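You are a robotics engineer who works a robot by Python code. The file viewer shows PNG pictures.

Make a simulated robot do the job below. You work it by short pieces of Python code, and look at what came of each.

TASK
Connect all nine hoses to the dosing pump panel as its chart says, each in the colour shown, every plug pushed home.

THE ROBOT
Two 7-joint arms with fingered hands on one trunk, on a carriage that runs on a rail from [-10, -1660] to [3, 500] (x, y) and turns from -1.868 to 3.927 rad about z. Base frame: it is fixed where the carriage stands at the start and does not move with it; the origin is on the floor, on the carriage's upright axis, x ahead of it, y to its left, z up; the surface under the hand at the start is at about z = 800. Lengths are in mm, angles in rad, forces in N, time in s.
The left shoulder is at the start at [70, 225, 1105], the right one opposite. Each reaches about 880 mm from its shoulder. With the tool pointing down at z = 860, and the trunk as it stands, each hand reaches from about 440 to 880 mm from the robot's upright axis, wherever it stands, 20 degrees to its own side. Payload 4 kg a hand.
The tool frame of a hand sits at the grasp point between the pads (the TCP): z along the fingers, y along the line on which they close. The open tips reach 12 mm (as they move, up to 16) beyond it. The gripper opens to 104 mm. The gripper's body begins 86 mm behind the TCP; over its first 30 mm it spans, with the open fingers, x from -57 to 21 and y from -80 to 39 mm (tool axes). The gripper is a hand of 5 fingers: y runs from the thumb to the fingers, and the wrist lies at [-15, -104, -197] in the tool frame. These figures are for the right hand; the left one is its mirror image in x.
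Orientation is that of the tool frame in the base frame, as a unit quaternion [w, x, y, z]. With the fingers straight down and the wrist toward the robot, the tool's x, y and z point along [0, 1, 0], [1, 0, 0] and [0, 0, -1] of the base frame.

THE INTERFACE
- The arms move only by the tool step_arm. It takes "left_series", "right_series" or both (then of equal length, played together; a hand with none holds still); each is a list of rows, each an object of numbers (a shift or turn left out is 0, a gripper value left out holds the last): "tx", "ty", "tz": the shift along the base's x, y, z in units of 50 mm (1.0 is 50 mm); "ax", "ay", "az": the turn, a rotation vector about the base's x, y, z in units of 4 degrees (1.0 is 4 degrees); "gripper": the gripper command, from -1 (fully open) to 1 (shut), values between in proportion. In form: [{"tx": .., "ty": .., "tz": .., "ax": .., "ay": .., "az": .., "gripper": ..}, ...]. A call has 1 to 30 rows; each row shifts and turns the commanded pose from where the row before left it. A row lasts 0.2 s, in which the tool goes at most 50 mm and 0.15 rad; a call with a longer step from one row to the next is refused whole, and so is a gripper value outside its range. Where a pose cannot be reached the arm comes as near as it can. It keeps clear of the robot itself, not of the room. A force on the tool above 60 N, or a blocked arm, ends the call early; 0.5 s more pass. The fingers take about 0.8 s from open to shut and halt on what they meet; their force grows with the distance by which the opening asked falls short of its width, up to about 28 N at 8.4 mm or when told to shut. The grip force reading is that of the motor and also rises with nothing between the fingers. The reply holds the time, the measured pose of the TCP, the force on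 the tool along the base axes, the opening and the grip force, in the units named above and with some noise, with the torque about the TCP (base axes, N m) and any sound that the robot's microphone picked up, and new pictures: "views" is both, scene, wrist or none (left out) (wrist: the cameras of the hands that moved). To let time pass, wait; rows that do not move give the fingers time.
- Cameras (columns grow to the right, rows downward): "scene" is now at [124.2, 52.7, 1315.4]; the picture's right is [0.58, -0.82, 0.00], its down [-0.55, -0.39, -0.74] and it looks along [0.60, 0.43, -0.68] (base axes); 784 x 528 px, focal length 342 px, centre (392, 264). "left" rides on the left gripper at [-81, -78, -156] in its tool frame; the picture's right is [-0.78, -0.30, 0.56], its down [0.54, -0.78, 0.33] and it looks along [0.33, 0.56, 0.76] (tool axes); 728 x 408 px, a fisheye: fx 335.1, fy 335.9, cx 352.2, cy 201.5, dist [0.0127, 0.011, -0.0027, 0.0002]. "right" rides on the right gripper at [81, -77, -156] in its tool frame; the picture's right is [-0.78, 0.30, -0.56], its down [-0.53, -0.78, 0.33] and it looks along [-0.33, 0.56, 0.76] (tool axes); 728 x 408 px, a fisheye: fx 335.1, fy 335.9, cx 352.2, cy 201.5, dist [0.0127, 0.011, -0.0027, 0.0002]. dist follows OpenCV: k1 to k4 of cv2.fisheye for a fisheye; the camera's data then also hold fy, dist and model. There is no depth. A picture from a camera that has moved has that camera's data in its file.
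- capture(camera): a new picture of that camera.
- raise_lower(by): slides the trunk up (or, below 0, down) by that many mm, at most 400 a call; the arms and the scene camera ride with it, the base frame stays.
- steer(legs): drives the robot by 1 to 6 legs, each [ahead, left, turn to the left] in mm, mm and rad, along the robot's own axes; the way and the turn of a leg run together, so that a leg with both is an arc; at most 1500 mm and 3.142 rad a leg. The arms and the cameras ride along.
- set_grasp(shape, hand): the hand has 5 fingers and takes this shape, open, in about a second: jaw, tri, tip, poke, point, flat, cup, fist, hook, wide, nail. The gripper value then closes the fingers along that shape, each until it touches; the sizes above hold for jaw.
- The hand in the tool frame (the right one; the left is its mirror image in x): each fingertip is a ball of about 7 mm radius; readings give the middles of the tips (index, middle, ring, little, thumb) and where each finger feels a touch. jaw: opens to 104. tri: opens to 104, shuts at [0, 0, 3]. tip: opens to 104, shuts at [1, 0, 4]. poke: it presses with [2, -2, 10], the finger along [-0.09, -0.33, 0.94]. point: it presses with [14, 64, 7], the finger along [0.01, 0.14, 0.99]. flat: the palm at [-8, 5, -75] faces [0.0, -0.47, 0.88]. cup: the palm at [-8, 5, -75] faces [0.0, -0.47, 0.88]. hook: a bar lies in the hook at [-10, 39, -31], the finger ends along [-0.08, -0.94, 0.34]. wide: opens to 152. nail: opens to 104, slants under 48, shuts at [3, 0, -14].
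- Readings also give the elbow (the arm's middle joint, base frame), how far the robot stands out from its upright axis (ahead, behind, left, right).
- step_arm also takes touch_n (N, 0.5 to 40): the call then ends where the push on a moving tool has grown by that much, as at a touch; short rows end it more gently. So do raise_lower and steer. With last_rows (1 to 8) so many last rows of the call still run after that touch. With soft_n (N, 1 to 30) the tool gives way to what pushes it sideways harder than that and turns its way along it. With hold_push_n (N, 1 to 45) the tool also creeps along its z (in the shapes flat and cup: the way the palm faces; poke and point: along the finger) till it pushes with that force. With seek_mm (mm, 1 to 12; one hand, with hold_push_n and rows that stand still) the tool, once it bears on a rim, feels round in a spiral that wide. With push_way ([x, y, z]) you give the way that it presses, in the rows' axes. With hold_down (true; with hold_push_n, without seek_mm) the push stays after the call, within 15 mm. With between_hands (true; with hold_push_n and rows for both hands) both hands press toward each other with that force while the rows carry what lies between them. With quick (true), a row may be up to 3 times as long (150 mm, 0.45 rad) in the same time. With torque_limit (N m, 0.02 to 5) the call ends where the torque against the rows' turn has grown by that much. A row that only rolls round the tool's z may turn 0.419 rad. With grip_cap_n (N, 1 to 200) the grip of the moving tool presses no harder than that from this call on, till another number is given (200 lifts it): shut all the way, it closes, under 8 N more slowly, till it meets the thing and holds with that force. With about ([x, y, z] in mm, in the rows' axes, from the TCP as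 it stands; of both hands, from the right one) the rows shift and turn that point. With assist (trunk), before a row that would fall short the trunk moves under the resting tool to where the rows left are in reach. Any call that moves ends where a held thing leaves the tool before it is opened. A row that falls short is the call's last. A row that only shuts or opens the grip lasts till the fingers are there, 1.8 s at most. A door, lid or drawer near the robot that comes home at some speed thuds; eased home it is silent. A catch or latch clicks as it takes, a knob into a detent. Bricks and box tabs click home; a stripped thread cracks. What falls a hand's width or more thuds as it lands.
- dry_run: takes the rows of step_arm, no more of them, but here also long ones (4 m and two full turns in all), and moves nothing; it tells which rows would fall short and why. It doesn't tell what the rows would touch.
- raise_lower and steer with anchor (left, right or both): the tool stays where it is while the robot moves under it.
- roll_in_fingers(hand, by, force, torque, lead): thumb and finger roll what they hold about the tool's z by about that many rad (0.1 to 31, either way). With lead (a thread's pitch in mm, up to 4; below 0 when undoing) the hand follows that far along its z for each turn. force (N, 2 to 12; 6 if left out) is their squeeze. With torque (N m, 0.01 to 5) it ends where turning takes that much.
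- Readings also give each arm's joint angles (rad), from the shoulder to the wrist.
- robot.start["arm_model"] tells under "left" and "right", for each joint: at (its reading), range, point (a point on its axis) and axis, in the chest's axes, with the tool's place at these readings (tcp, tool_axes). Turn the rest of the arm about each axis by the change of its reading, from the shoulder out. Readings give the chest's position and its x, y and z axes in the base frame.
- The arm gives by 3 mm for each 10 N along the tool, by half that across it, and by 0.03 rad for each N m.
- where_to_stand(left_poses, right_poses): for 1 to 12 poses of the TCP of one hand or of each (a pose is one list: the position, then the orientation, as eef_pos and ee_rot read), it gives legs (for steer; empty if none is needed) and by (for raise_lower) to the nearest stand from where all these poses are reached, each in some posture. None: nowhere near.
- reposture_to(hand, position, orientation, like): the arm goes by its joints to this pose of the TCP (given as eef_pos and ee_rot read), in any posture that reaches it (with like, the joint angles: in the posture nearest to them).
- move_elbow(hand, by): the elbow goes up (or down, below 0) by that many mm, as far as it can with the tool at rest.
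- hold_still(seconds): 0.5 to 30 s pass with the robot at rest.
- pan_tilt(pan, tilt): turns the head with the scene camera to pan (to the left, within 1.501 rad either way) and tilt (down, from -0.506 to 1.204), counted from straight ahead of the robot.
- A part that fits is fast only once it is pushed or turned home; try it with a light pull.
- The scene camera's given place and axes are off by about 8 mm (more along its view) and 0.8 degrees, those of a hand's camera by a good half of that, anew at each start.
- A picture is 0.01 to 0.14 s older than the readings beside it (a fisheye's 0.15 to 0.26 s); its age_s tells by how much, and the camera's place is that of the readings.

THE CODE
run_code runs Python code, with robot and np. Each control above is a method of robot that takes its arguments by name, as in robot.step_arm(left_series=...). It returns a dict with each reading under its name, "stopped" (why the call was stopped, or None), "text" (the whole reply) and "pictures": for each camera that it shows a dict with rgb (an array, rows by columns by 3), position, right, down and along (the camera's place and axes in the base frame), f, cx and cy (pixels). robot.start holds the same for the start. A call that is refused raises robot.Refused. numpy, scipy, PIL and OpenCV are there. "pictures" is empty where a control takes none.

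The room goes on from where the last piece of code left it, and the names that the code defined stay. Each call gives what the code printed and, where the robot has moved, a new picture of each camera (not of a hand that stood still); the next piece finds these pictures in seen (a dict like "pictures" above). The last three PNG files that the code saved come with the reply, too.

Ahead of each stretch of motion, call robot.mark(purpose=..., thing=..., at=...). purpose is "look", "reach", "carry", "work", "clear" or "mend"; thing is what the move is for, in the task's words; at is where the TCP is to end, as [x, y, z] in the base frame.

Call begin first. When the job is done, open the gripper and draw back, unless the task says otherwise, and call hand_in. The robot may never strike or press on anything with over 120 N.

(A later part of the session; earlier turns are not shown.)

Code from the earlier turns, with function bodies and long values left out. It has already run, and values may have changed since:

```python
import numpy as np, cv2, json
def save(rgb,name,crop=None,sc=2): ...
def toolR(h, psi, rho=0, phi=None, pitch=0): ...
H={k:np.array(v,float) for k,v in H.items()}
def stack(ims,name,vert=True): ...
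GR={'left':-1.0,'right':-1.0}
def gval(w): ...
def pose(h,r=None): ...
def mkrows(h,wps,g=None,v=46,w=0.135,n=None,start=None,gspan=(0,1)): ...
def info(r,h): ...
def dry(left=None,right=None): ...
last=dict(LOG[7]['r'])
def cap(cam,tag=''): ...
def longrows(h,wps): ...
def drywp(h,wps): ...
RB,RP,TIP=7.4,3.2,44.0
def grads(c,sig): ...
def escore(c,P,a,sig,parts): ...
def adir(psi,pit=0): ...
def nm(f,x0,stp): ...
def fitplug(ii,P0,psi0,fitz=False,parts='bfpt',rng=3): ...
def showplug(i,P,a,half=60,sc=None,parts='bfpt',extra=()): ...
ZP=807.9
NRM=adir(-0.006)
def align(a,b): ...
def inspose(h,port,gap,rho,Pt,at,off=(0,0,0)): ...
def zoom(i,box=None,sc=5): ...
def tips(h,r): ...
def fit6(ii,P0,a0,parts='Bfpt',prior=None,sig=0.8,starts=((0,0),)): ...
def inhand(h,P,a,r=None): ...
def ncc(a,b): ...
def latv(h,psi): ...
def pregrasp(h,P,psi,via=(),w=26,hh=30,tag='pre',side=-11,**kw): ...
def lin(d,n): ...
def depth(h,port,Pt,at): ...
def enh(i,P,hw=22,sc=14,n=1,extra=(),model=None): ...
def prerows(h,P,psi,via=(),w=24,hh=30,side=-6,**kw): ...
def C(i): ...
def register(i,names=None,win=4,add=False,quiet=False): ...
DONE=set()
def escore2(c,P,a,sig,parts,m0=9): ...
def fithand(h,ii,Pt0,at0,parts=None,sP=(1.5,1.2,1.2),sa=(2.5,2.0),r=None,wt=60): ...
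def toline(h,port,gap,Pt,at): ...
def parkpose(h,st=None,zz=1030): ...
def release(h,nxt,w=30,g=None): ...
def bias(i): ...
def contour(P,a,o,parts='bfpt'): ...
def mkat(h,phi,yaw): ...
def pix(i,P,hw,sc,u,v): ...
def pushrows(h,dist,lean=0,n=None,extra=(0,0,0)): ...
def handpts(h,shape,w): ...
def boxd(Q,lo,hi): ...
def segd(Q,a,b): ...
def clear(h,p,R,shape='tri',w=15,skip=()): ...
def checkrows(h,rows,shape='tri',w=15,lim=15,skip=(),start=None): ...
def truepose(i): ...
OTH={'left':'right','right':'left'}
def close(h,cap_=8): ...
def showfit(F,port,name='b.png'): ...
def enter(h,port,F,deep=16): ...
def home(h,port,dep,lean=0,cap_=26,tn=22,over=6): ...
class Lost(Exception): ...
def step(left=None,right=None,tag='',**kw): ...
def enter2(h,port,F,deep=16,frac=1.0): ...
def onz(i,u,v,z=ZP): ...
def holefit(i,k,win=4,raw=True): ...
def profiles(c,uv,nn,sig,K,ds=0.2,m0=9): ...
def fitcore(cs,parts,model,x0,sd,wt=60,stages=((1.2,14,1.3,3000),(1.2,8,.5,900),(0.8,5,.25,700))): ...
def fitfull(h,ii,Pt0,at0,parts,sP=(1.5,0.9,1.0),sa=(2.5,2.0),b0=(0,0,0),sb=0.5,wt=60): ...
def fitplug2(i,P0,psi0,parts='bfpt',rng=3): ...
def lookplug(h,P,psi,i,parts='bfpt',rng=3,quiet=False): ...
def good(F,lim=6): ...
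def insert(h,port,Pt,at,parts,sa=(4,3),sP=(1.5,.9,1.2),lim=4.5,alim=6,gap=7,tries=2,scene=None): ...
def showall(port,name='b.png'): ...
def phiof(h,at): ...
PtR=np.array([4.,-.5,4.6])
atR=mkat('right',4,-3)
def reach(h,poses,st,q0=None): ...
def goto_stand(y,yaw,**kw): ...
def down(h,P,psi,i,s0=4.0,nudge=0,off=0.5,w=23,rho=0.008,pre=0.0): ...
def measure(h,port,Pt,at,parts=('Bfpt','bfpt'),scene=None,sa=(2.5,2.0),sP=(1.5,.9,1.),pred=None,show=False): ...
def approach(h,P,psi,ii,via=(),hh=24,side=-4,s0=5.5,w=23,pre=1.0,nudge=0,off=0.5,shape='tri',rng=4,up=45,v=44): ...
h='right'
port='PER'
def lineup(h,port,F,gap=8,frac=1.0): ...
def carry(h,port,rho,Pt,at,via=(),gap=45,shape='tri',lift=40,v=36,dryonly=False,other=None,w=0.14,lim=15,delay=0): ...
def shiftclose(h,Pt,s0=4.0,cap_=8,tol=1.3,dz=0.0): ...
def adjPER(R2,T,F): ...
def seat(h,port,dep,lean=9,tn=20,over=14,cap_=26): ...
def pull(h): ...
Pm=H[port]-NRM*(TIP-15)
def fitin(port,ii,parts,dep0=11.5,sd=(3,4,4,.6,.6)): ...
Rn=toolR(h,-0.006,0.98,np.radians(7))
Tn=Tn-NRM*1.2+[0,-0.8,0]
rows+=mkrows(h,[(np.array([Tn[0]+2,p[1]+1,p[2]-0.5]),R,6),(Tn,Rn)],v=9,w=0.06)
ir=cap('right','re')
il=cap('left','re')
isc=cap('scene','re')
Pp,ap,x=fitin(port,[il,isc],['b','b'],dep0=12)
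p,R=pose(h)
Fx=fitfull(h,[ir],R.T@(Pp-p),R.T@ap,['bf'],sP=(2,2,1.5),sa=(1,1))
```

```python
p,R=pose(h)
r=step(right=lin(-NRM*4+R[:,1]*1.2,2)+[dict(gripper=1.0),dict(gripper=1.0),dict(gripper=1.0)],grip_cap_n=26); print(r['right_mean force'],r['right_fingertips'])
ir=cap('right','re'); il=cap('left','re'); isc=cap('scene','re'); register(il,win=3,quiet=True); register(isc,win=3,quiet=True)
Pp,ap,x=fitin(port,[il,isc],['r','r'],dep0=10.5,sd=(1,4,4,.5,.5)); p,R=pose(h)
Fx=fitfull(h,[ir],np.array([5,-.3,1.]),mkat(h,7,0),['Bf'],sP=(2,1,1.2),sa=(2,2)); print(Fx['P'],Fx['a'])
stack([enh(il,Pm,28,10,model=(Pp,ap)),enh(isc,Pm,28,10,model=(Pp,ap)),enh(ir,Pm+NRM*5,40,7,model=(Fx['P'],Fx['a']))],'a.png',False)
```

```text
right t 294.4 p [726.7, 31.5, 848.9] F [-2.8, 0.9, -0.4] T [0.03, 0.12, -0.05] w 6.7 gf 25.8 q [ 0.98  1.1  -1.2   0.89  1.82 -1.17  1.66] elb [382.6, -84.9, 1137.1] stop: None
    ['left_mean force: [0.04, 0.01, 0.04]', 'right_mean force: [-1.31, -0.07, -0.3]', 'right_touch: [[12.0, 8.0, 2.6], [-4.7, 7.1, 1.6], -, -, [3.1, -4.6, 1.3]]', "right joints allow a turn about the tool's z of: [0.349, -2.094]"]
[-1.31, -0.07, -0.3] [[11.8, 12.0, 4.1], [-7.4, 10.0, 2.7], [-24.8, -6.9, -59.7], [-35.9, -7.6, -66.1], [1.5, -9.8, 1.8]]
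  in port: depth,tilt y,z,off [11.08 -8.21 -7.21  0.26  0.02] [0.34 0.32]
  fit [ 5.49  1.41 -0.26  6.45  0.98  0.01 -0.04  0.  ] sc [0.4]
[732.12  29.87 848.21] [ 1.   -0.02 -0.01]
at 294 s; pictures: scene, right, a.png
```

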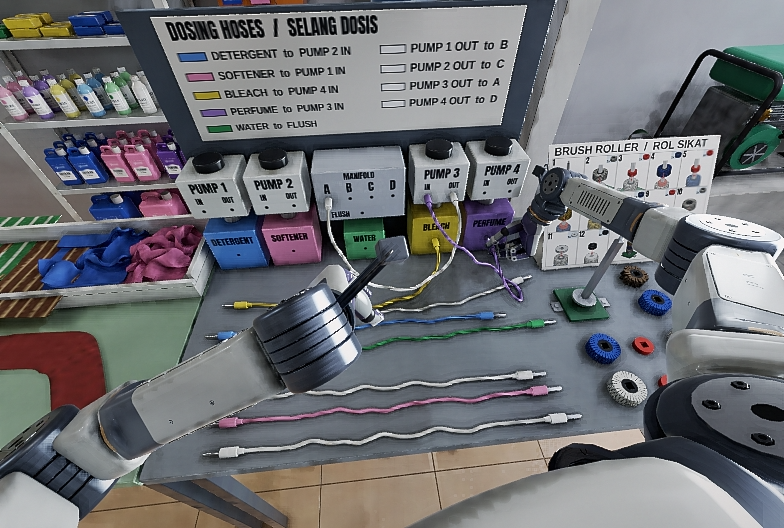

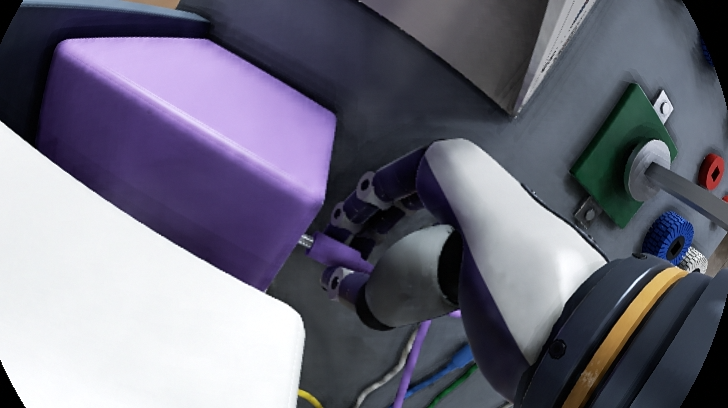

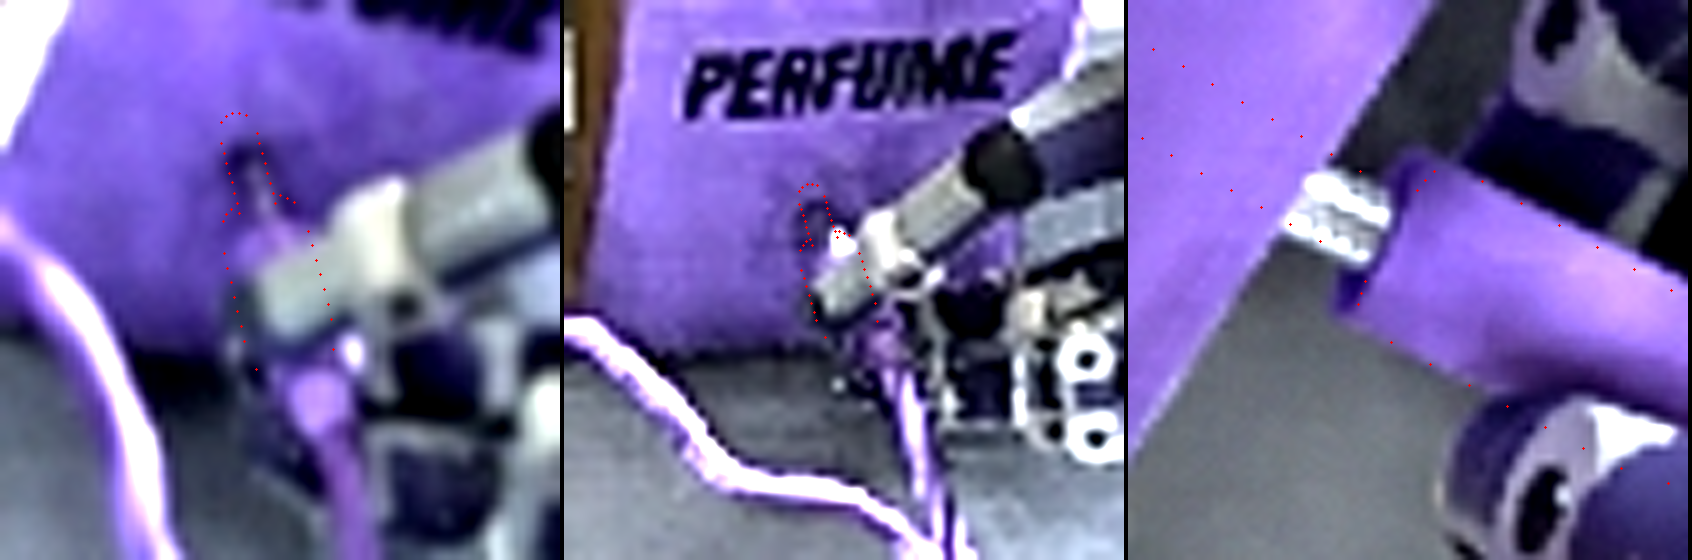

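```python
robot.mark(purpose="work",thing="purple hose plug into PERFUME",at=[750.,30.5,850.])
r=step(right=pushrows(h,33,0),touch_n=19); sn='snap' in r['text']; print(sn,r['right_fingertips'])
if sn: pf=pull(h)
ir=cap('right','re'); il=cap('left','re'); isc=cap('scene','re'); register(il,win=3,quiet=True); register(isc,win=3,quiet=True)
stack([enh(il,Pm,28,10,extra=[H[port]-NRM*d for d in (0,14,28,42)]),enh(isc,Pm,28,10,extra=[H[port]-NRM*d for d in (0,14,28,42)]),enh(ir,Pm+NRM*5,40,7)],'a.png',False)
```

```text
right t 296.3 p [732.1, 39.6, 844.7] F [-2.1, 10.3, -0.3] T [-0.04, 0.18, -0.06] w 4.3 gf 25.8 q [ 1.    1.05 -1.2   0.82  1.81 -1.2   1.64] elb [390.2, -70.6, 1132.5] stop: stopped in row 7 (right hand): the force on the tool changed by as much as was asked; the commanded pose now lies on the row's line, as far along as the tool got
    ['right_touch: [[11.7, 9.9, -5.3], -, -, -, [0.4, -1.8, -6.7]]', "right joints allow a turn about the tool's z of: [0.349, -2.094]", "stopped in row 7 (right hand): the force on the tool changed by as much as was asked; the commanded pose now lies on the row's line, as far along as the tool got"]
False [[10.9, 7.8, 3.9], [-12.0, -0.6, -1.6], [-25.1, -4.2, -65.6], [-37.0, -5.3, -71.7], [0.2, -3.1, 0.0]]
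at 296 s; pictures: scene, right, a.png
```

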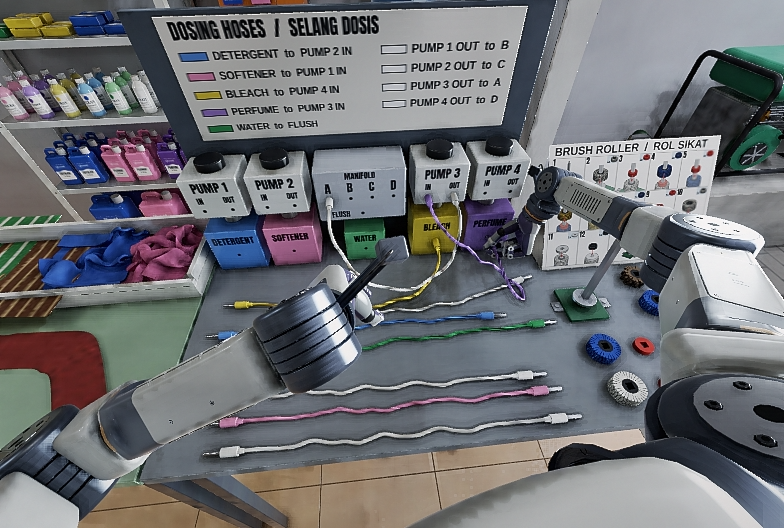

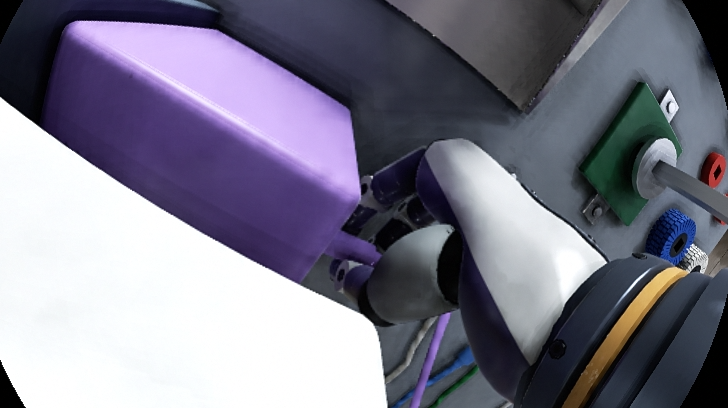

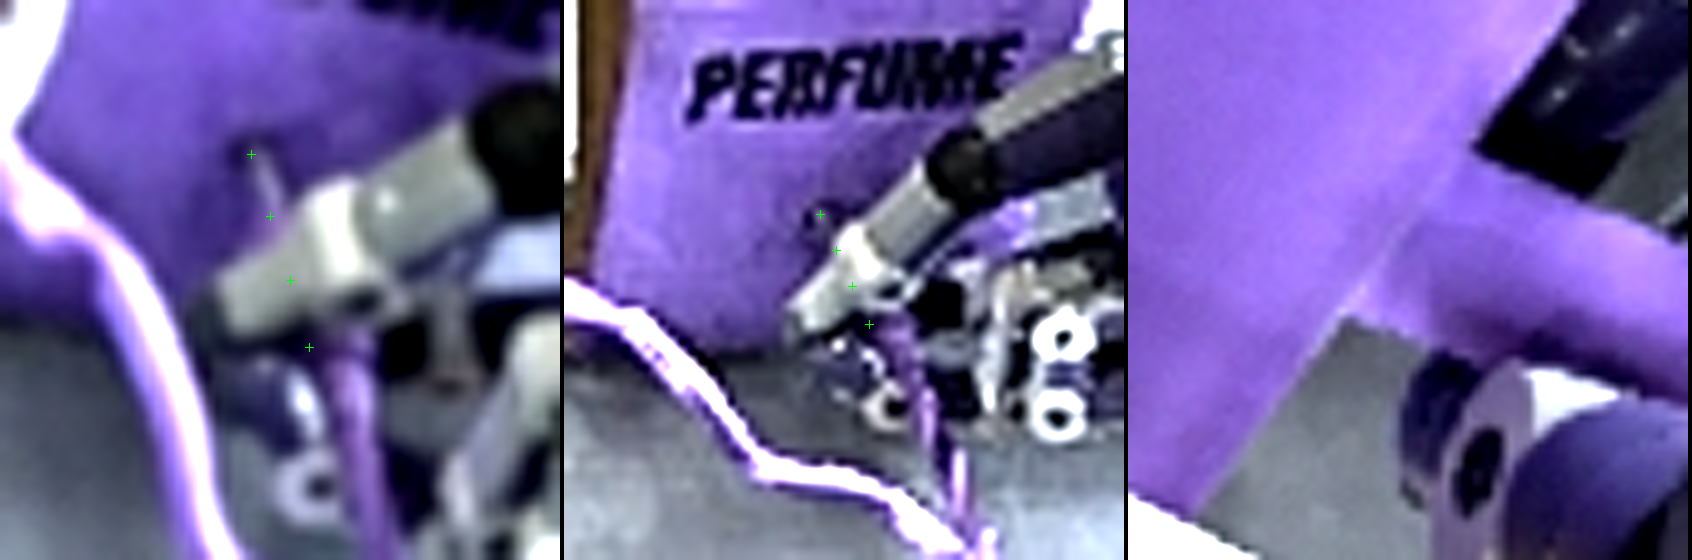

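```python
robot.mark(purpose="mend",thing="purple hose plug in PERFUME (cocked in the fingers)",at=[728.,29.,850.6])
r=step(right=[dict(gripper=gval(24)),{}]); p,R=pose(h)
ir=cap('right','re'); il=cap('left','re'); isc=cap('scene','re'); register(il,win=3,quiet=True); register(isc,win=3,quiet=True)
Pn=H[port]-NRM*(TIP-10.5); print('nominal plug in tool',R.T@(Pn-p),R.T@NRM)
Fx=fitfull(h,[ir],R.T@(Pn-p),R.T@NRM,['bf'],sP=(3,2,1.5),sa=(3,3)); print(Fx['P'],Fx['a'])
stack([enh(il,Pm,28,10,n=3,model=(Pn,NRM)),enh(isc,Pm,28,10,n=3,model=(Pn,NRM)),enh(ir,Pn,40,7,model=(Fx['P'],Fx['a']))],'a.png',False)
```

```text
right t 298.4 p [732.0, 36.8, 845.2] F [0.0, 0.3, -0.1] T [0.0, 0.01, -0.02] w 23.7 gf 0.0 q [ 1.    1.05 -1.2   0.83  1.8  -1.2   1.64] elb [391.3, -73.0, 1130.7] stop: None
    ['left_mean force: [0.02, 0.1, 0.12]', 'right_mean force: [-1.6, 1.86, -0.58]', "right joints allow a turn about the tool's z of: [0.349, -2.094]"]
nominal plug in tool [ 3.84 -1.9  -8.14] [ 0.99 -0.02  0.1 ]
  fit [ 1.22  0.02 -8.76  5.55 -2.69  0.01 -0.01 -0.03] sc [0.38]
[732.28  29.41 850.05] [1.   0.01 0.03]
at 298 s; pictures: scene, right, a.png
```

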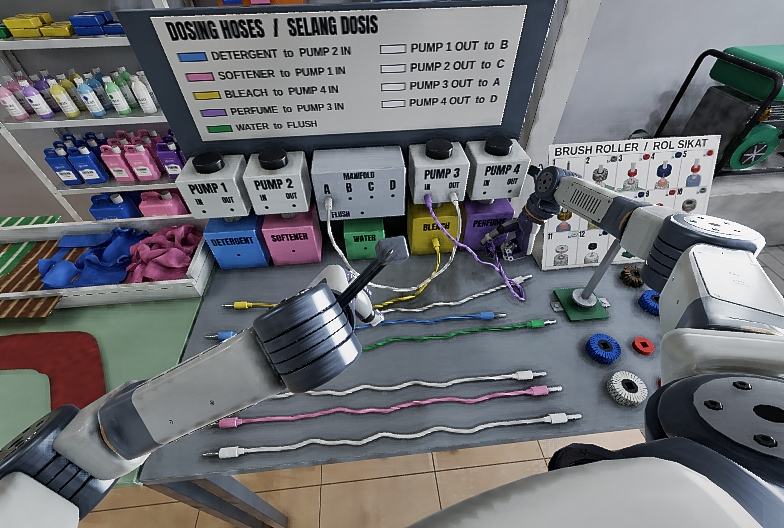

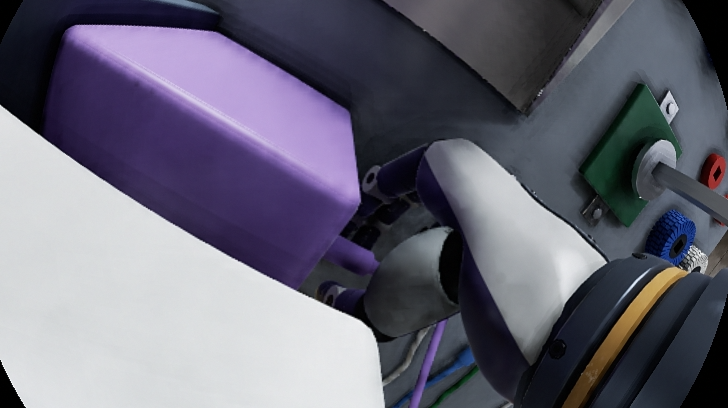

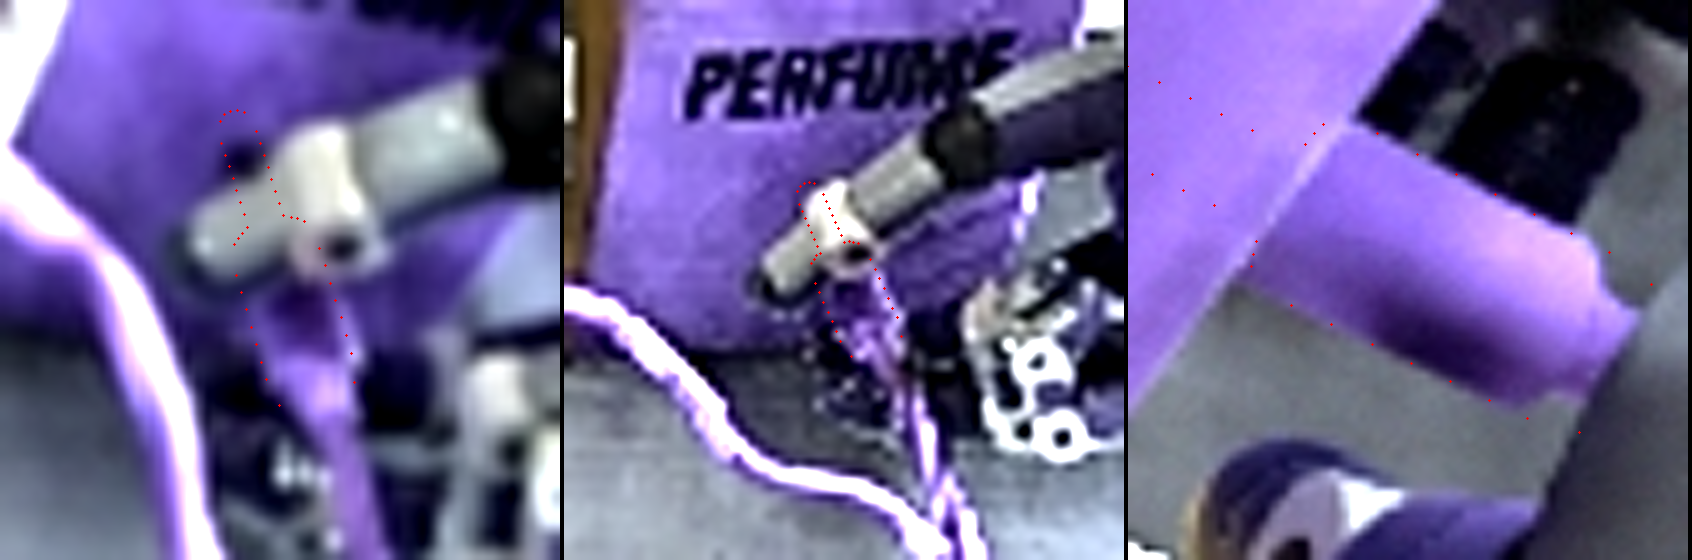

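```python
p,R=pose(h); d=R@np.array([-1.3,0.2,-11.0]); d[0]=-1.3
r=step(right=lin(d,3)+[dict(gripper=1.0),{},{}],grip_cap_n=8); print(r['right_fingertips'])
ir=cap('right','re'); il=cap('left','re'); isc=cap('scene','re'); register(il,win=3,quiet=True); register(isc,win=3,quiet=True)
Fx=fitfull(h,[ir],np.array([5,-.3,3.]),mkat(h,7,0),['Bf'],sP=(2,1,1.2),sa=(2,2)); print(Fx['P'],Fx['a'])
stack([enh(il,Pm,28,10,n=2,model=(Pn,NRM)),enh(isc,Pm,28,10,n=2,model=(Pn,NRM)),enh(ir,Pn,40,7,model=(Fx['P'],Fx['a']))],'a.png',False)
```

```text
right t 301.2 p [730.9, 21.4, 850.6] F [-0.1, 0.1, 0.2] T [0.05, 0.0, 0.01] w 9.3 gf 8.6 q [ 1.    1.07 -1.19  0.81  1.81 -1.22  1.61] elb [388.3, -76.6, 1137.6] stop: None
    ['left_mean force: [0.09, -0.03, -0.07]', 'right_mean force: [-0.04, -0.09, 0.11]', 'right_touch: [[7.7, 3.7, 6.2], [-8.0, 4.4, 4.2], -, -, [-0.3, -9.8, 5.1]]', "right joints allow a turn about the tool's z of: [0.349, -2.094]"]
[[9.4, 6.8, 4.5], [-8.8, 9.4, 3.9], [-24.0, -8.1, -62.6], [-35.7, -7.5, -68.8], [0.0, -15.2, 3.1]]
  fit [ 2.08 -1.22  3.11  7.01 -0.58 -0.    0.01  0.01] sc [0.37]
[733.32  24.45 849.99] [ 1.    0.01 -0.02]
at 301 s; pictures: scene, right, a.png
```

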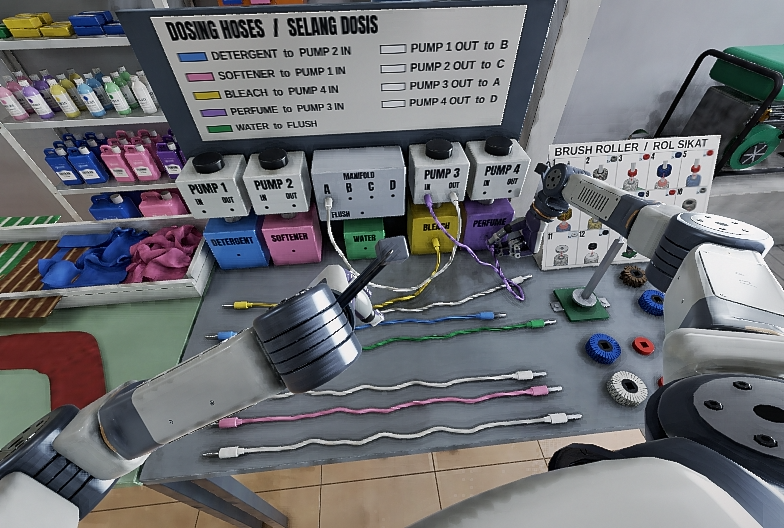

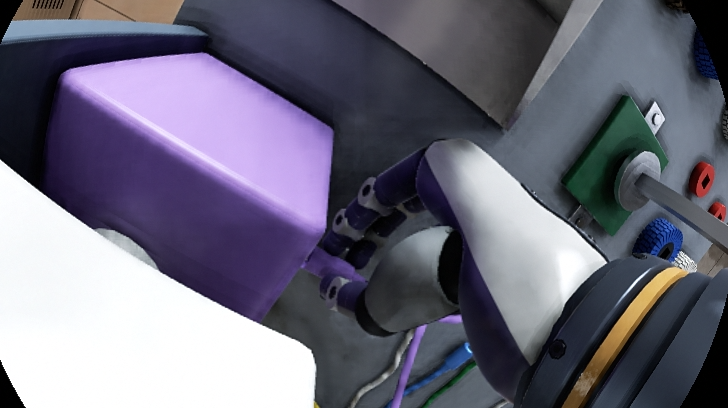

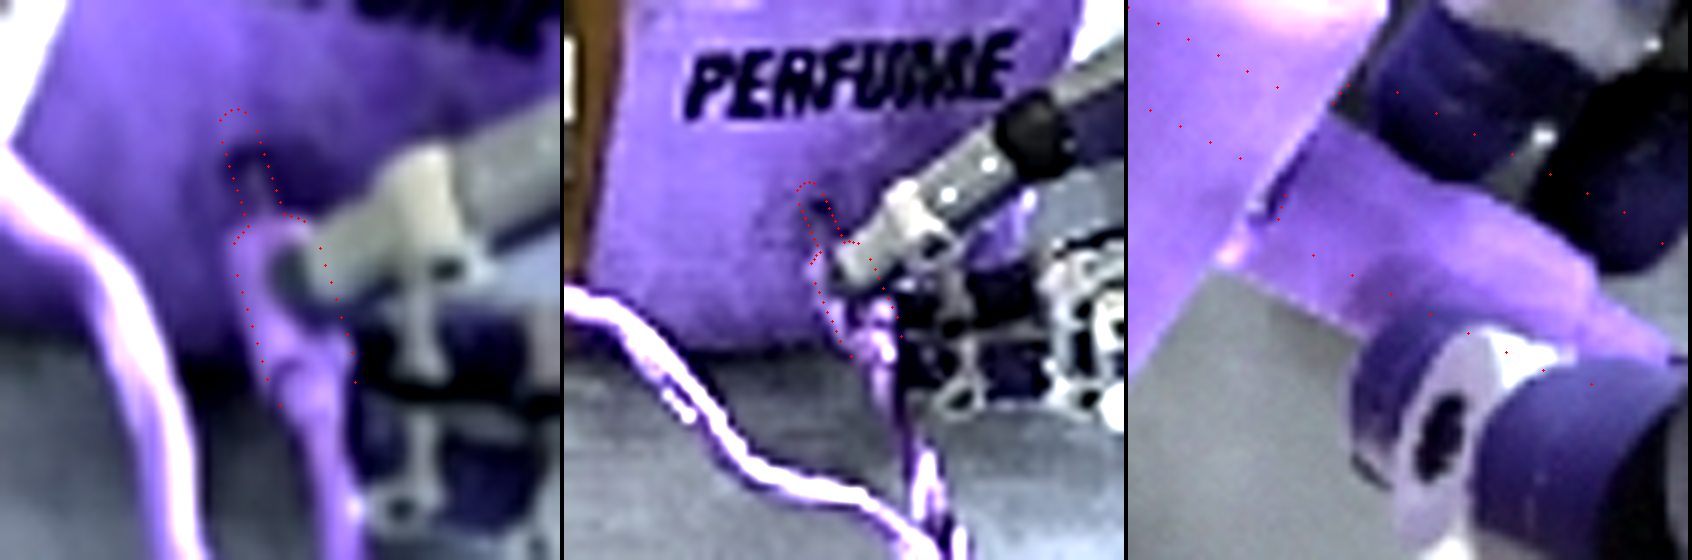

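```python
r=step(right=[dict(gripper=gval(21))]+lin(np.array([-1.5,3.6,0.9]),2)+[{}]); p,R=pose(h)
ir=cap('right','re'); Fx=fitfull(h,[ir],np.array([4,-.5,3.5]),mkat(h,7,0),['bf'],sP=(2,2.5,1.0),sa=(2,2)); print(Fx['P'],Fx['a'])
il=cap('left','re'); register(il,win=3,quiet=True)
stack([enh(il,Pm,28,10,n=2,model=(Pn,NRM)),enh(ir,Pn,40,7,model=(Fx['P'],Fx['a']))],'a.png',False)
```

```text
right t 303.0 p [729.4, 25.7, 851.4] F [-0.2, -0.2, 0.2] T [0.01, 0.0, -0.02] w 21.7 gf 0.0 q [ 1.    1.07 -1.19  0.83  1.81 -1.22  1.62] elb [388.7, -80.3, 1134.6] stop: None
    ["right joints allow a turn about the tool's z of: [0.349, -2.094]"]
  fit [ 4.62 -1.63  3.44  7.21 -0.54 -0.   -0.03  0.04] sc [0.36]
[734.39  28.96 851.09] [ 1.    0.01 -0.02]
at 303 s; pictures: scene, right, a.png
```

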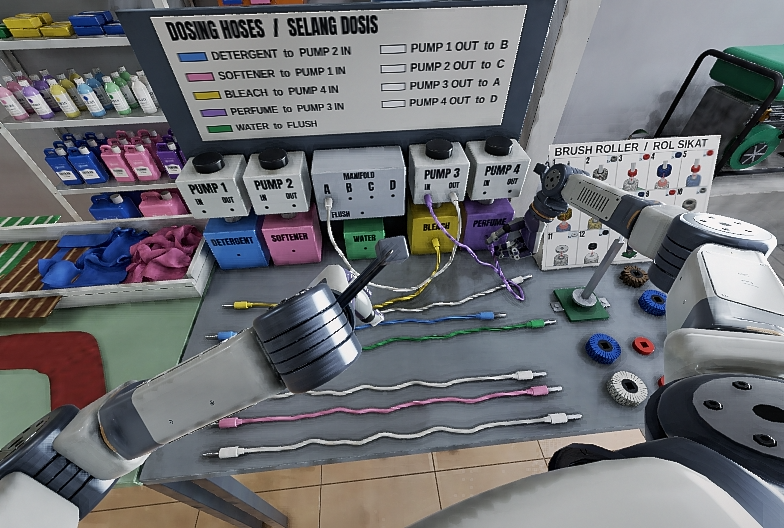

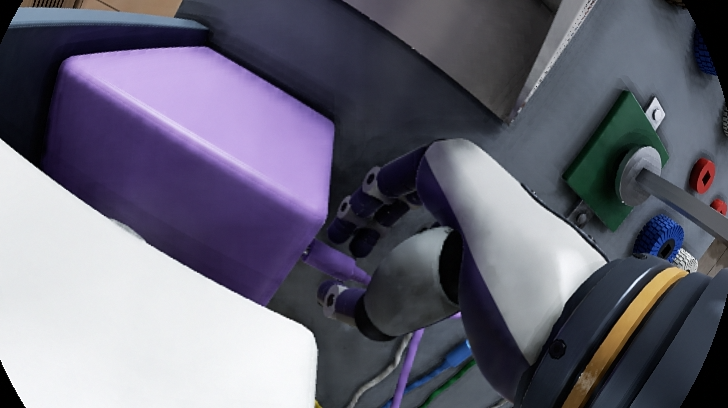

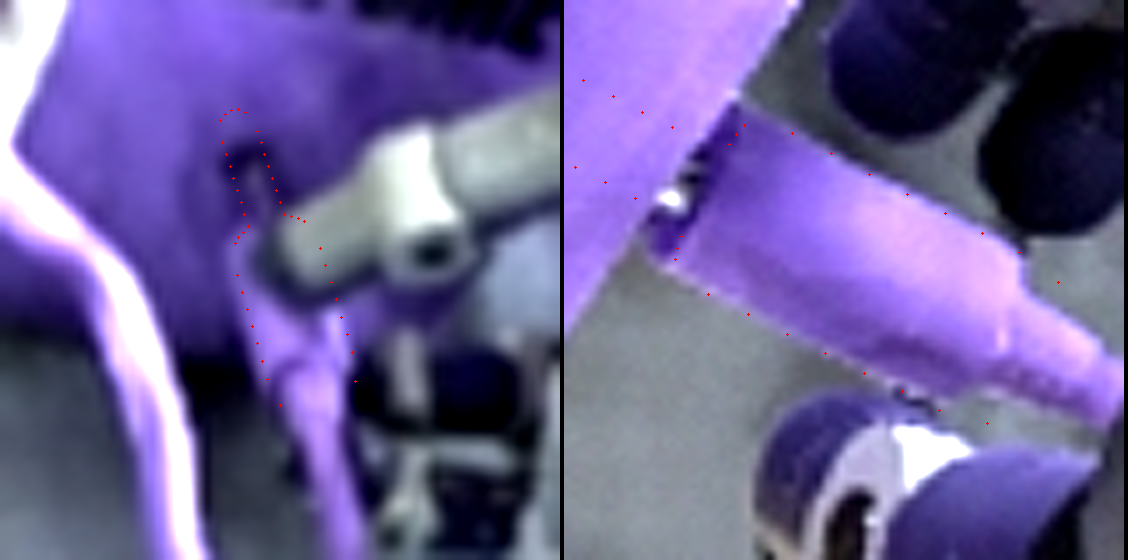

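```python
robot.mark(purpose="work",thing="purple hose plug into PERFUME",at=[751.,27.,851.5])
r=step(right=lin(np.array([2.0,1.2,0.2]),1)+[dict(gripper=1.0)],grip_cap_n=8); tc=r['right_touch']; zz=np.mean([t[2] for t in tc if t]); print('touch z',zz)
if 2.8<zz<5.0:
    r=step(right=pushrows(h,30,0,n=8),touch_n=18,grip_cap_n=20); sn='snap' in r['text']; print(sn,r['right_fingertips'])
    if sn: pf=pull(h)
il=cap('left','re'); register(il,win=3,quiet=True); ir=cap('right','re')
stack([enh(il,Pm,28,10,n=2,model=(Pn,NRM)),enh(ir,Pn,40,7)],'a.png',False)
```

```text
right t 304.1 p [731.6, 27.2, 851.2] F [0.4, -0.5, 0.8] T [0.07, 0.02, -0.01] w 12.8 gf 8.0 q [ 1.    1.07 -1.19  0.83  1.81 -1.22  1.62] elb [389.9, -79.5, 1134.7] stop: None
    ['right_touch: [[9.4, 6.0, 4.7], [-7.9, 7.0, 4.0], -, -, [0.3, -8.0, 4.0]]', "right joints allow a turn about the tool's z of: [0.349, -2.094]"]
touch z 4.233333333333333
right t 306.1 p [755.2, 23.9, 852.5] F [-14.9, -1.5, 2.2] T [0.04, 0.09, 0.02] w 10.3 gf 19.7 q [ 1.08  0.93 -1.18  0.56  1.77 -1.29  1.51] elb [416.6, -36.0, 1128.5] stop: None
    ['right_touch: [[7.5, 6.1, 4.2], [-10.7, 7.2, 3.4], -, -, [-2.5, -7.5, 3.9]]', "right joints allow a turn about the tool's z of: [0.0, -1.92]", 'heard: snap']
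True [[7.7, 11.3, 3.5], [-11.3, 12.0, 3.1], [-25.3, -5.7, -65.6], [-37.4, -4.7, -70.8], [-3.2, -12.5, 2.0]]
right t 307.4 p [752.4, 26.5, 853.0] F [4.2, -3.0, 0.7] T [-0.02, -0.06, 0.03] w 10.3 gf 20.2 q [ 1.04  0.99 -1.17  0.67  1.78 -1.25  1.56] elb [404.4, -53.6, 1129.9] stop: None
    ['left_mean force: [0.17, 0.31, 0.39]', 'right_mean force: [4.27, -2.89, 2.08]', 'right_touch: [[7.8, 6.7, 4.3], [-9.0, 6.7, 4.5], -, -, [0.5, -8.2, 4.4]]', "right joints allow a turn about the tool's z of: [0.175, -1.92]"]
  pull force 4.3
at 307 s; pictures: scene, right, a.png
```

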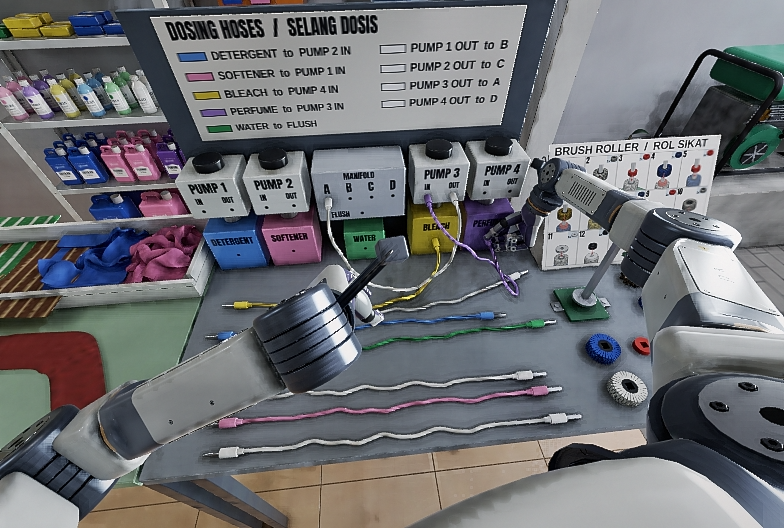

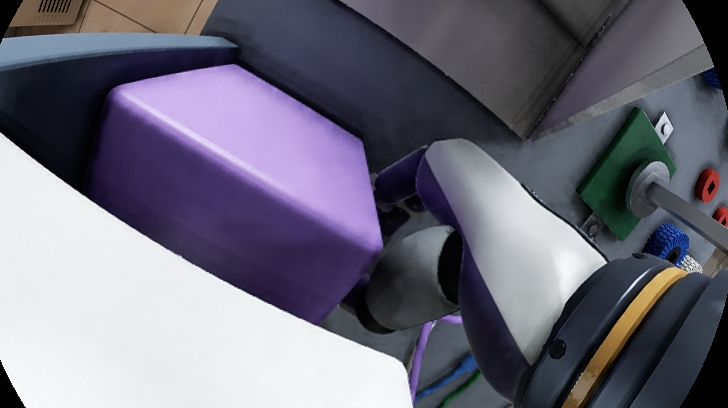

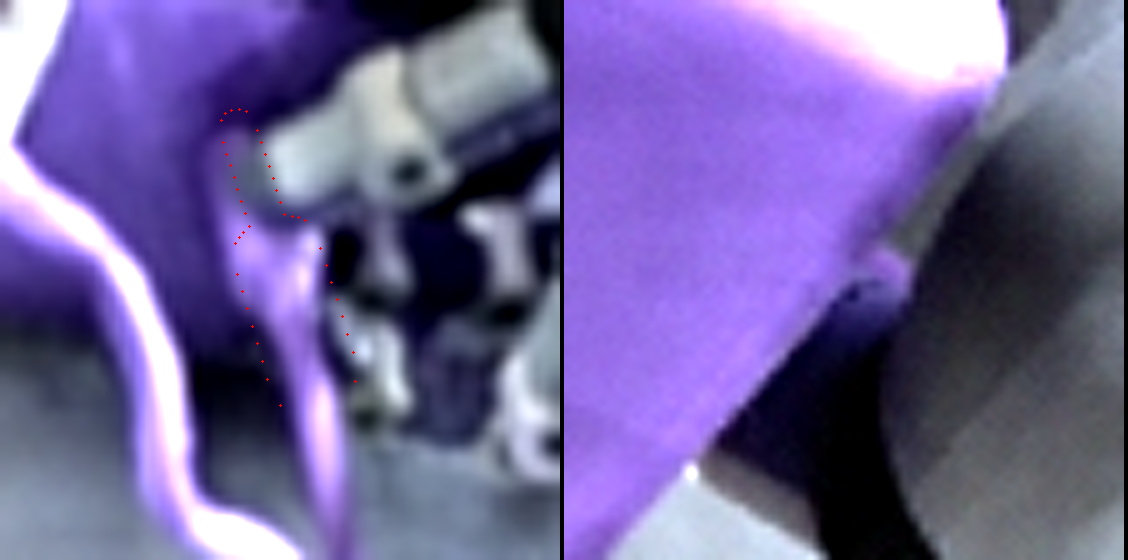

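```python
DONE.add('PER'); isc=cap('scene','far'); register(isc,win=3,quiet=True)
P,psi,sc_=fitplug2(isc,np.array([648,645.]),np.radians(87),'bfpt',4); print(P,np.degrees(psi),sc_)
p,R=pose(h); GR0=GR[h]; rows=[dict(gripper=gval(24)),{}]; GR[h]=gval(24)
wp=[(p+[-42,-2,1.5],R,14),(p+[-75,-16,18],R,20),(np.array([645,18,965.]),toolR(h,0.05,0.85,np.radians(8)),50),(np.array([535,190,1040.]),toolR(h,np.radians(35),0.45),80),(np.array([520,430,1010.]),toolR(h,np.radians(70),0.1),80)]
Rg=toolR(h,psi); T=np.array([P[0],P[1],ZP+28])-adir(psi)*4-4*latv(h,psi); wp+=[(T+[-12,-15,55],Rg,50),(T,Rg)]
r1=mkrows(h,wp[:2],v=20); r2=mkrows(h,wp[2:],v=46,start=wp[1][:2]); rows+=mkrows(h,wp,v=44); GR[h]=GR0
print(len(rows)); lp=(np.array([375,735,1050.]),pose('left')[1]); lr=mkrows('left',[lp],n=14); lr=[{}]*2+lr+[{}]*(len(rows)-len(lr)-2)
checkrows(h,rows[:30],'tri',24,lim=25,skip=('PER',)); print(dry(left=lr[:30],right=rows[:30])['text'][:150])
print([round(np.linalg.norm([x.get(k,0) for k in('tx','ty','tz')])*50) for x in rows])
```

```text
[647.21 642.61 807.9 ] 85.85656109252147 0.7047188148157374
26
  rows 26 ['right hand would fall short: row 25 (row 25: the arm would meet the other arm; short by 20.0 mm and 0.0 rad; the last pose is in reach with the trunk moved by -100.0 mm; with assist the robot looks for a place from which the rows are in reach)'] near: {'panel': (0.0, 0, 0), 'sign': (4.0, 22, 2)}
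every row is in reach
left fingertips at the last pose, as now bent (base frame): [[397.0, 737.0, 1052.0], [391.0, 749.0, 1044.0], [344.0, 775.0, 1085
[0, 0, 15, 30, 42, 43, 42, 42, 39, 39, 39, 40, 41, 42, 43, 43, 43, 43, 43, 43, 43, 43, 43, 42, 30, 15]
at 307 s; pictures: scene
```

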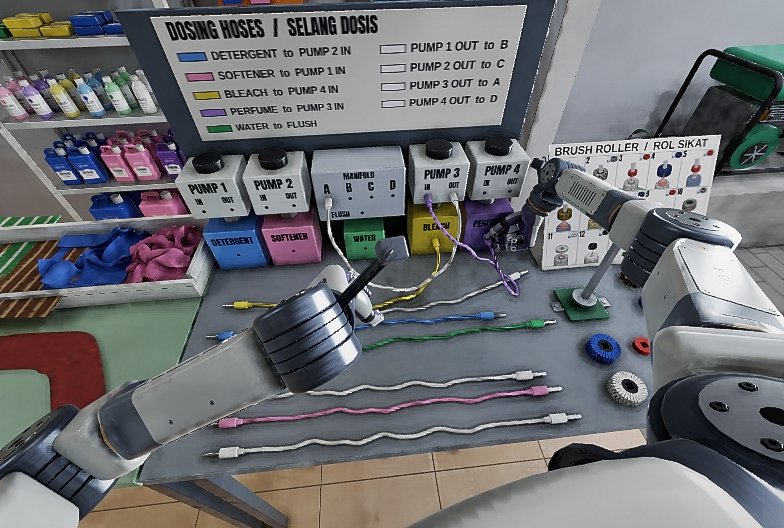

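```python
wp[0]=(p+[-48,0.5,1.0],R,14); wp[1]=(p+[-82,-12,16],R,18)
GR[h]=gval(24); rows=[dict(gripper=gval(24)),{}]+mkrows(h,wp,v=42); GR[h]=GR0
lr=mkrows('left',[lp],n=14); lr=[{}]*2+lr+[{}]*(len(rows)-len(lr)-2)
robot.mark(purpose="clear",thing="purple hose plug in PERFUME",at=[645.,18.,965.])
THING='yellow hose plug to PUMP 4 IN'; port='4I'
step(left=lr[:9],right=rows[:9]) if False else None
r=step(left=lr,right=rows)
robot.mark(purpose="reach",thing="yellow hose plug",at=[float(P[0]),float(P[1]),812.])
def settle(h,P,psi,s0=5.5,w=23,pre=1.0,nudge=0,off=0.5):
    ip=cap(h,'pre'); P,psi=lookplug(h,P,psi,ip)
    if nudge:
        i1=down(h,P,psi,ip,s0=s0,nudge=nudge); P,psi=lookplug(h,P+latv(h,psi)*nudge,psi,i1,parts='Bfpt'); i0=down(h,P,psi,i1,s0=s0,pre=pre,off=2,w=w)
    else: i0=down(h,P,psi,ip,s0=s0,pre=pre,off=off,w=w)
    P,psi=lookplug(h,P,psi,i0,parts='Bfpt',rng=1.5); p,R=truepose(i0); Pt=R.T@(P-p)
    stack([showplug(ip,P,adir(psi)),showplug(i0,P,adir(psi))],'a.png',vert=False)
    return P,psi,Pt
if not r['stopped']: P,psi,Pt=settle(h,P,psi)
```

```text
left t 314.3 p [374.9, 735.3, 1051.0] F [-0.1, 0.0, -0.6] T [0.0, -0.03, -0.01] w 30.9 gf 0.1 q [ 0.78  1.44 -0.79  2.25  1.18 -0.85  1.23] elb [-72.1, 898.7, 1194.6] stop: None
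    ["left joints allow a turn about the tool's z of: [0.349, -2.094]", "right joints allow a turn about the tool's z of: [0.0, -1.047]"]
right t 314.3 p [639.2, 638.1, 835.6] F [0.8, -0.4, -0.1] T [-0.03, 0.03, 0.02] w 26.0 gf 0.1 q [ 1.24 -0.25 -1.63  0.55  0.71 -1.12  1.51] elb [397.3, 342.0, 1118.6] stop: None
    ["left joints allow a turn about the tool's z of: [0.349, -2.094]", "right joints allow a turn about the tool's z of: [0.0, -1.047]"]
  plug [646.62 642.89 807.9 ] psi 88.3 sc 0.41 in tool [ 3.56  7.34 28.07] bias [-0.21  0.04  0.12]
right t 315.4 p [648.3, 637.5, 813.8] F [-0.1, -0.1, 0.5] T [-0.03, -0.01, 0.01] w 24.0 gf 0.0 q [ 1.2  -0.29 -1.62  0.42  0.71 -1.02  1.44] elb [386.3, 350.3, 1108.1] stop: None
    ["right joints allow a turn about the tool's z of: [0.0, -0.873]"]
right t 316.9 p [649.6, 637.4, 812.4] F [0.8, 0.8, 0.3] T [0.01, -0.03, 0.0] w 24.3 gf 0.0 q [ 1.19 -0.29 -1.62  0.41  0.7  -1.01  1.44] elb [384.0, 355.0, 1108.8] stop: stopped in row 5 (right hand): the force on the tool changed by as much as was asked; the commanded pose now lies on the row's line, as far along as the tool got
    ['right_touch: [-, [-12.9, 15.8, 12.2], -, -, -]', "right joints allow a turn about the tool's z of: [0.0, -0.873]", "stopped in row 5 (right hand): the force on the tool changed by as much as was asked; the commanded pose now lies on the row's line, as far along as the tool got"]
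  plug [646.09 642.73 807.9 ] psi 82.3 sc 0.35 in tool [ 4.52 -4.22  4.81] bias [0.5  0.34 0.01]
at 317 s; pictures: scene, right, left, a.png
```

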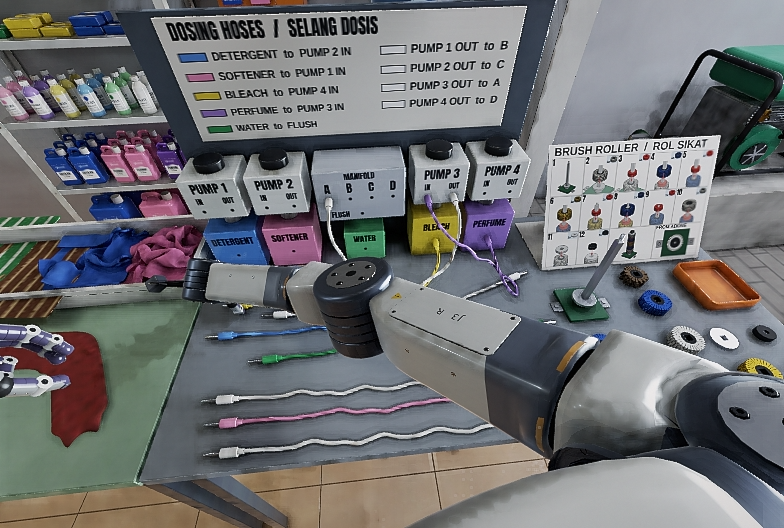

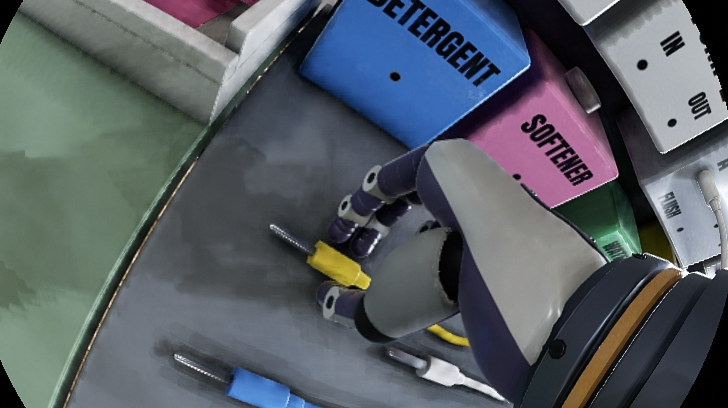

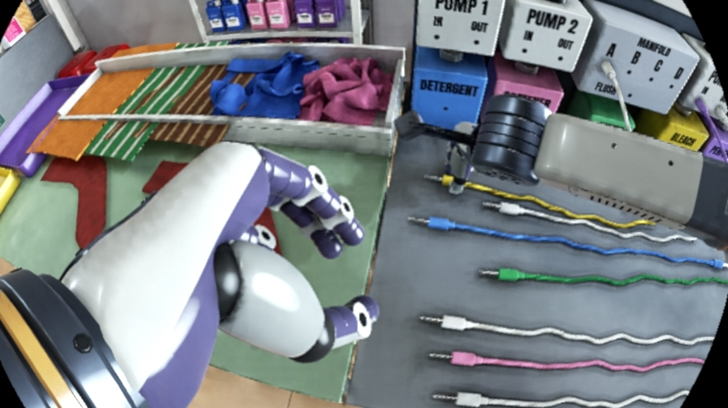

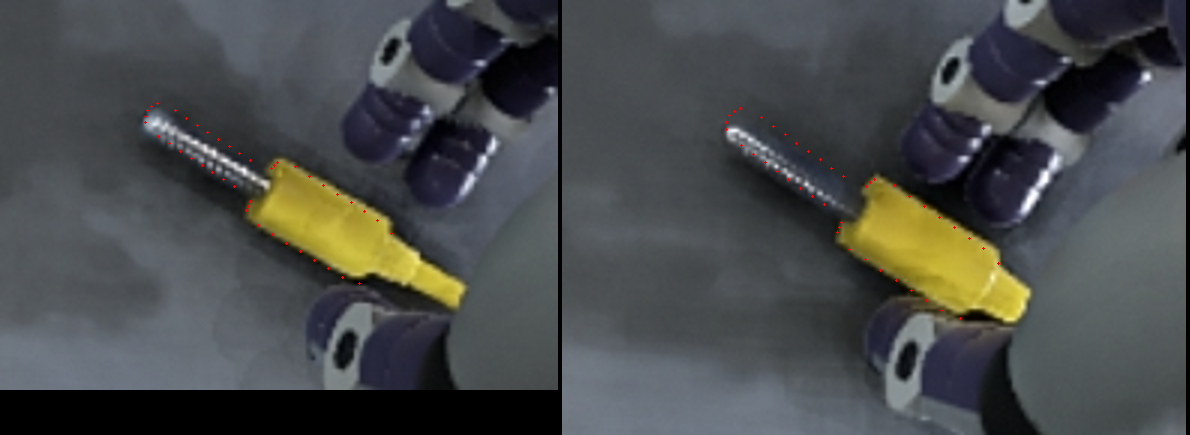

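```python
def measure(h,port,Pt,at,parts=('Bfpt','bfpt'),scene=None,sa=(2.5,2.0),sP=(1.5,.9,1.),pred=None,show=False):
    ii=[cap(h,'m')]+([cap(OTH[h],'m')] if len(parts)>1 else []); parts=list(parts)
    if scene: ii.append(cap('scene','m')); parts.append(scene)
    names=[k for k in H if k not in DONE and np.linalg.norm(H[k]-H[port])<215]
    ob=register(ii[0],names=names,win=7)
    for i in ii[1:]: register(i,names=[k for k in H if k not in DONE and np.linalg.norm(H[k]-H[port])<520],win=2.5,quiet=True)
    b0=np.zeros(3); sb=0.6 if len(ob)>1 else 1.1
    if not ob:
        sb=1.6
        if pred is not None: p,R=truepose(ii[0]); b0=0.65*(pred-p); print('  pred-read',pred-p)
    F=fitfull(h,ii,Pt,at,parts,sP=sP,sa=sa,b0=b0,sb=sb)
    if F['sc'][0]<0.34:
        F2=fitfull(h,ii,Pt,at,parts,sP=(2.2,1,1.3),sa=(6,4),b0=b0,sb=sb)
        if F2['sc'][0]>F['sc'][0]+0.04: F=F2
    F['ii']=ii; F['d']=F['P']+F['a']*TIP-H[port]; F['reg']=bool(ob); F['ae']=np.degrees(F['a']-NRM)[1:]
    print('  t',last['time'],'tip-hole',F['d'],'axis err deg',F['ae'])
    if show: showfit(F,port)
    return F
via=[(np.array([590,560,915.]),toolR(h,np.radians(75),0.1),70),(np.array([520,380,1010.]),toolR(h,np.radians(50),0.3),70),(np.array([545,190,1030.]),toolR(h,np.radians(18),0.65),70),(np.array([620,66,1005.]),toolR(h,0,0.85),40)]
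carry(h,port,0.85,PtR,atR,via=via,lift=20,dryonly=True,lim=25)
```

```text
at home: {'panel': (3.0, 0)}
['every row is in reach']
  rows 23 ['every row is in reach'] near: {}
['every row is in reach']
at 317 s; pictures: scene
```

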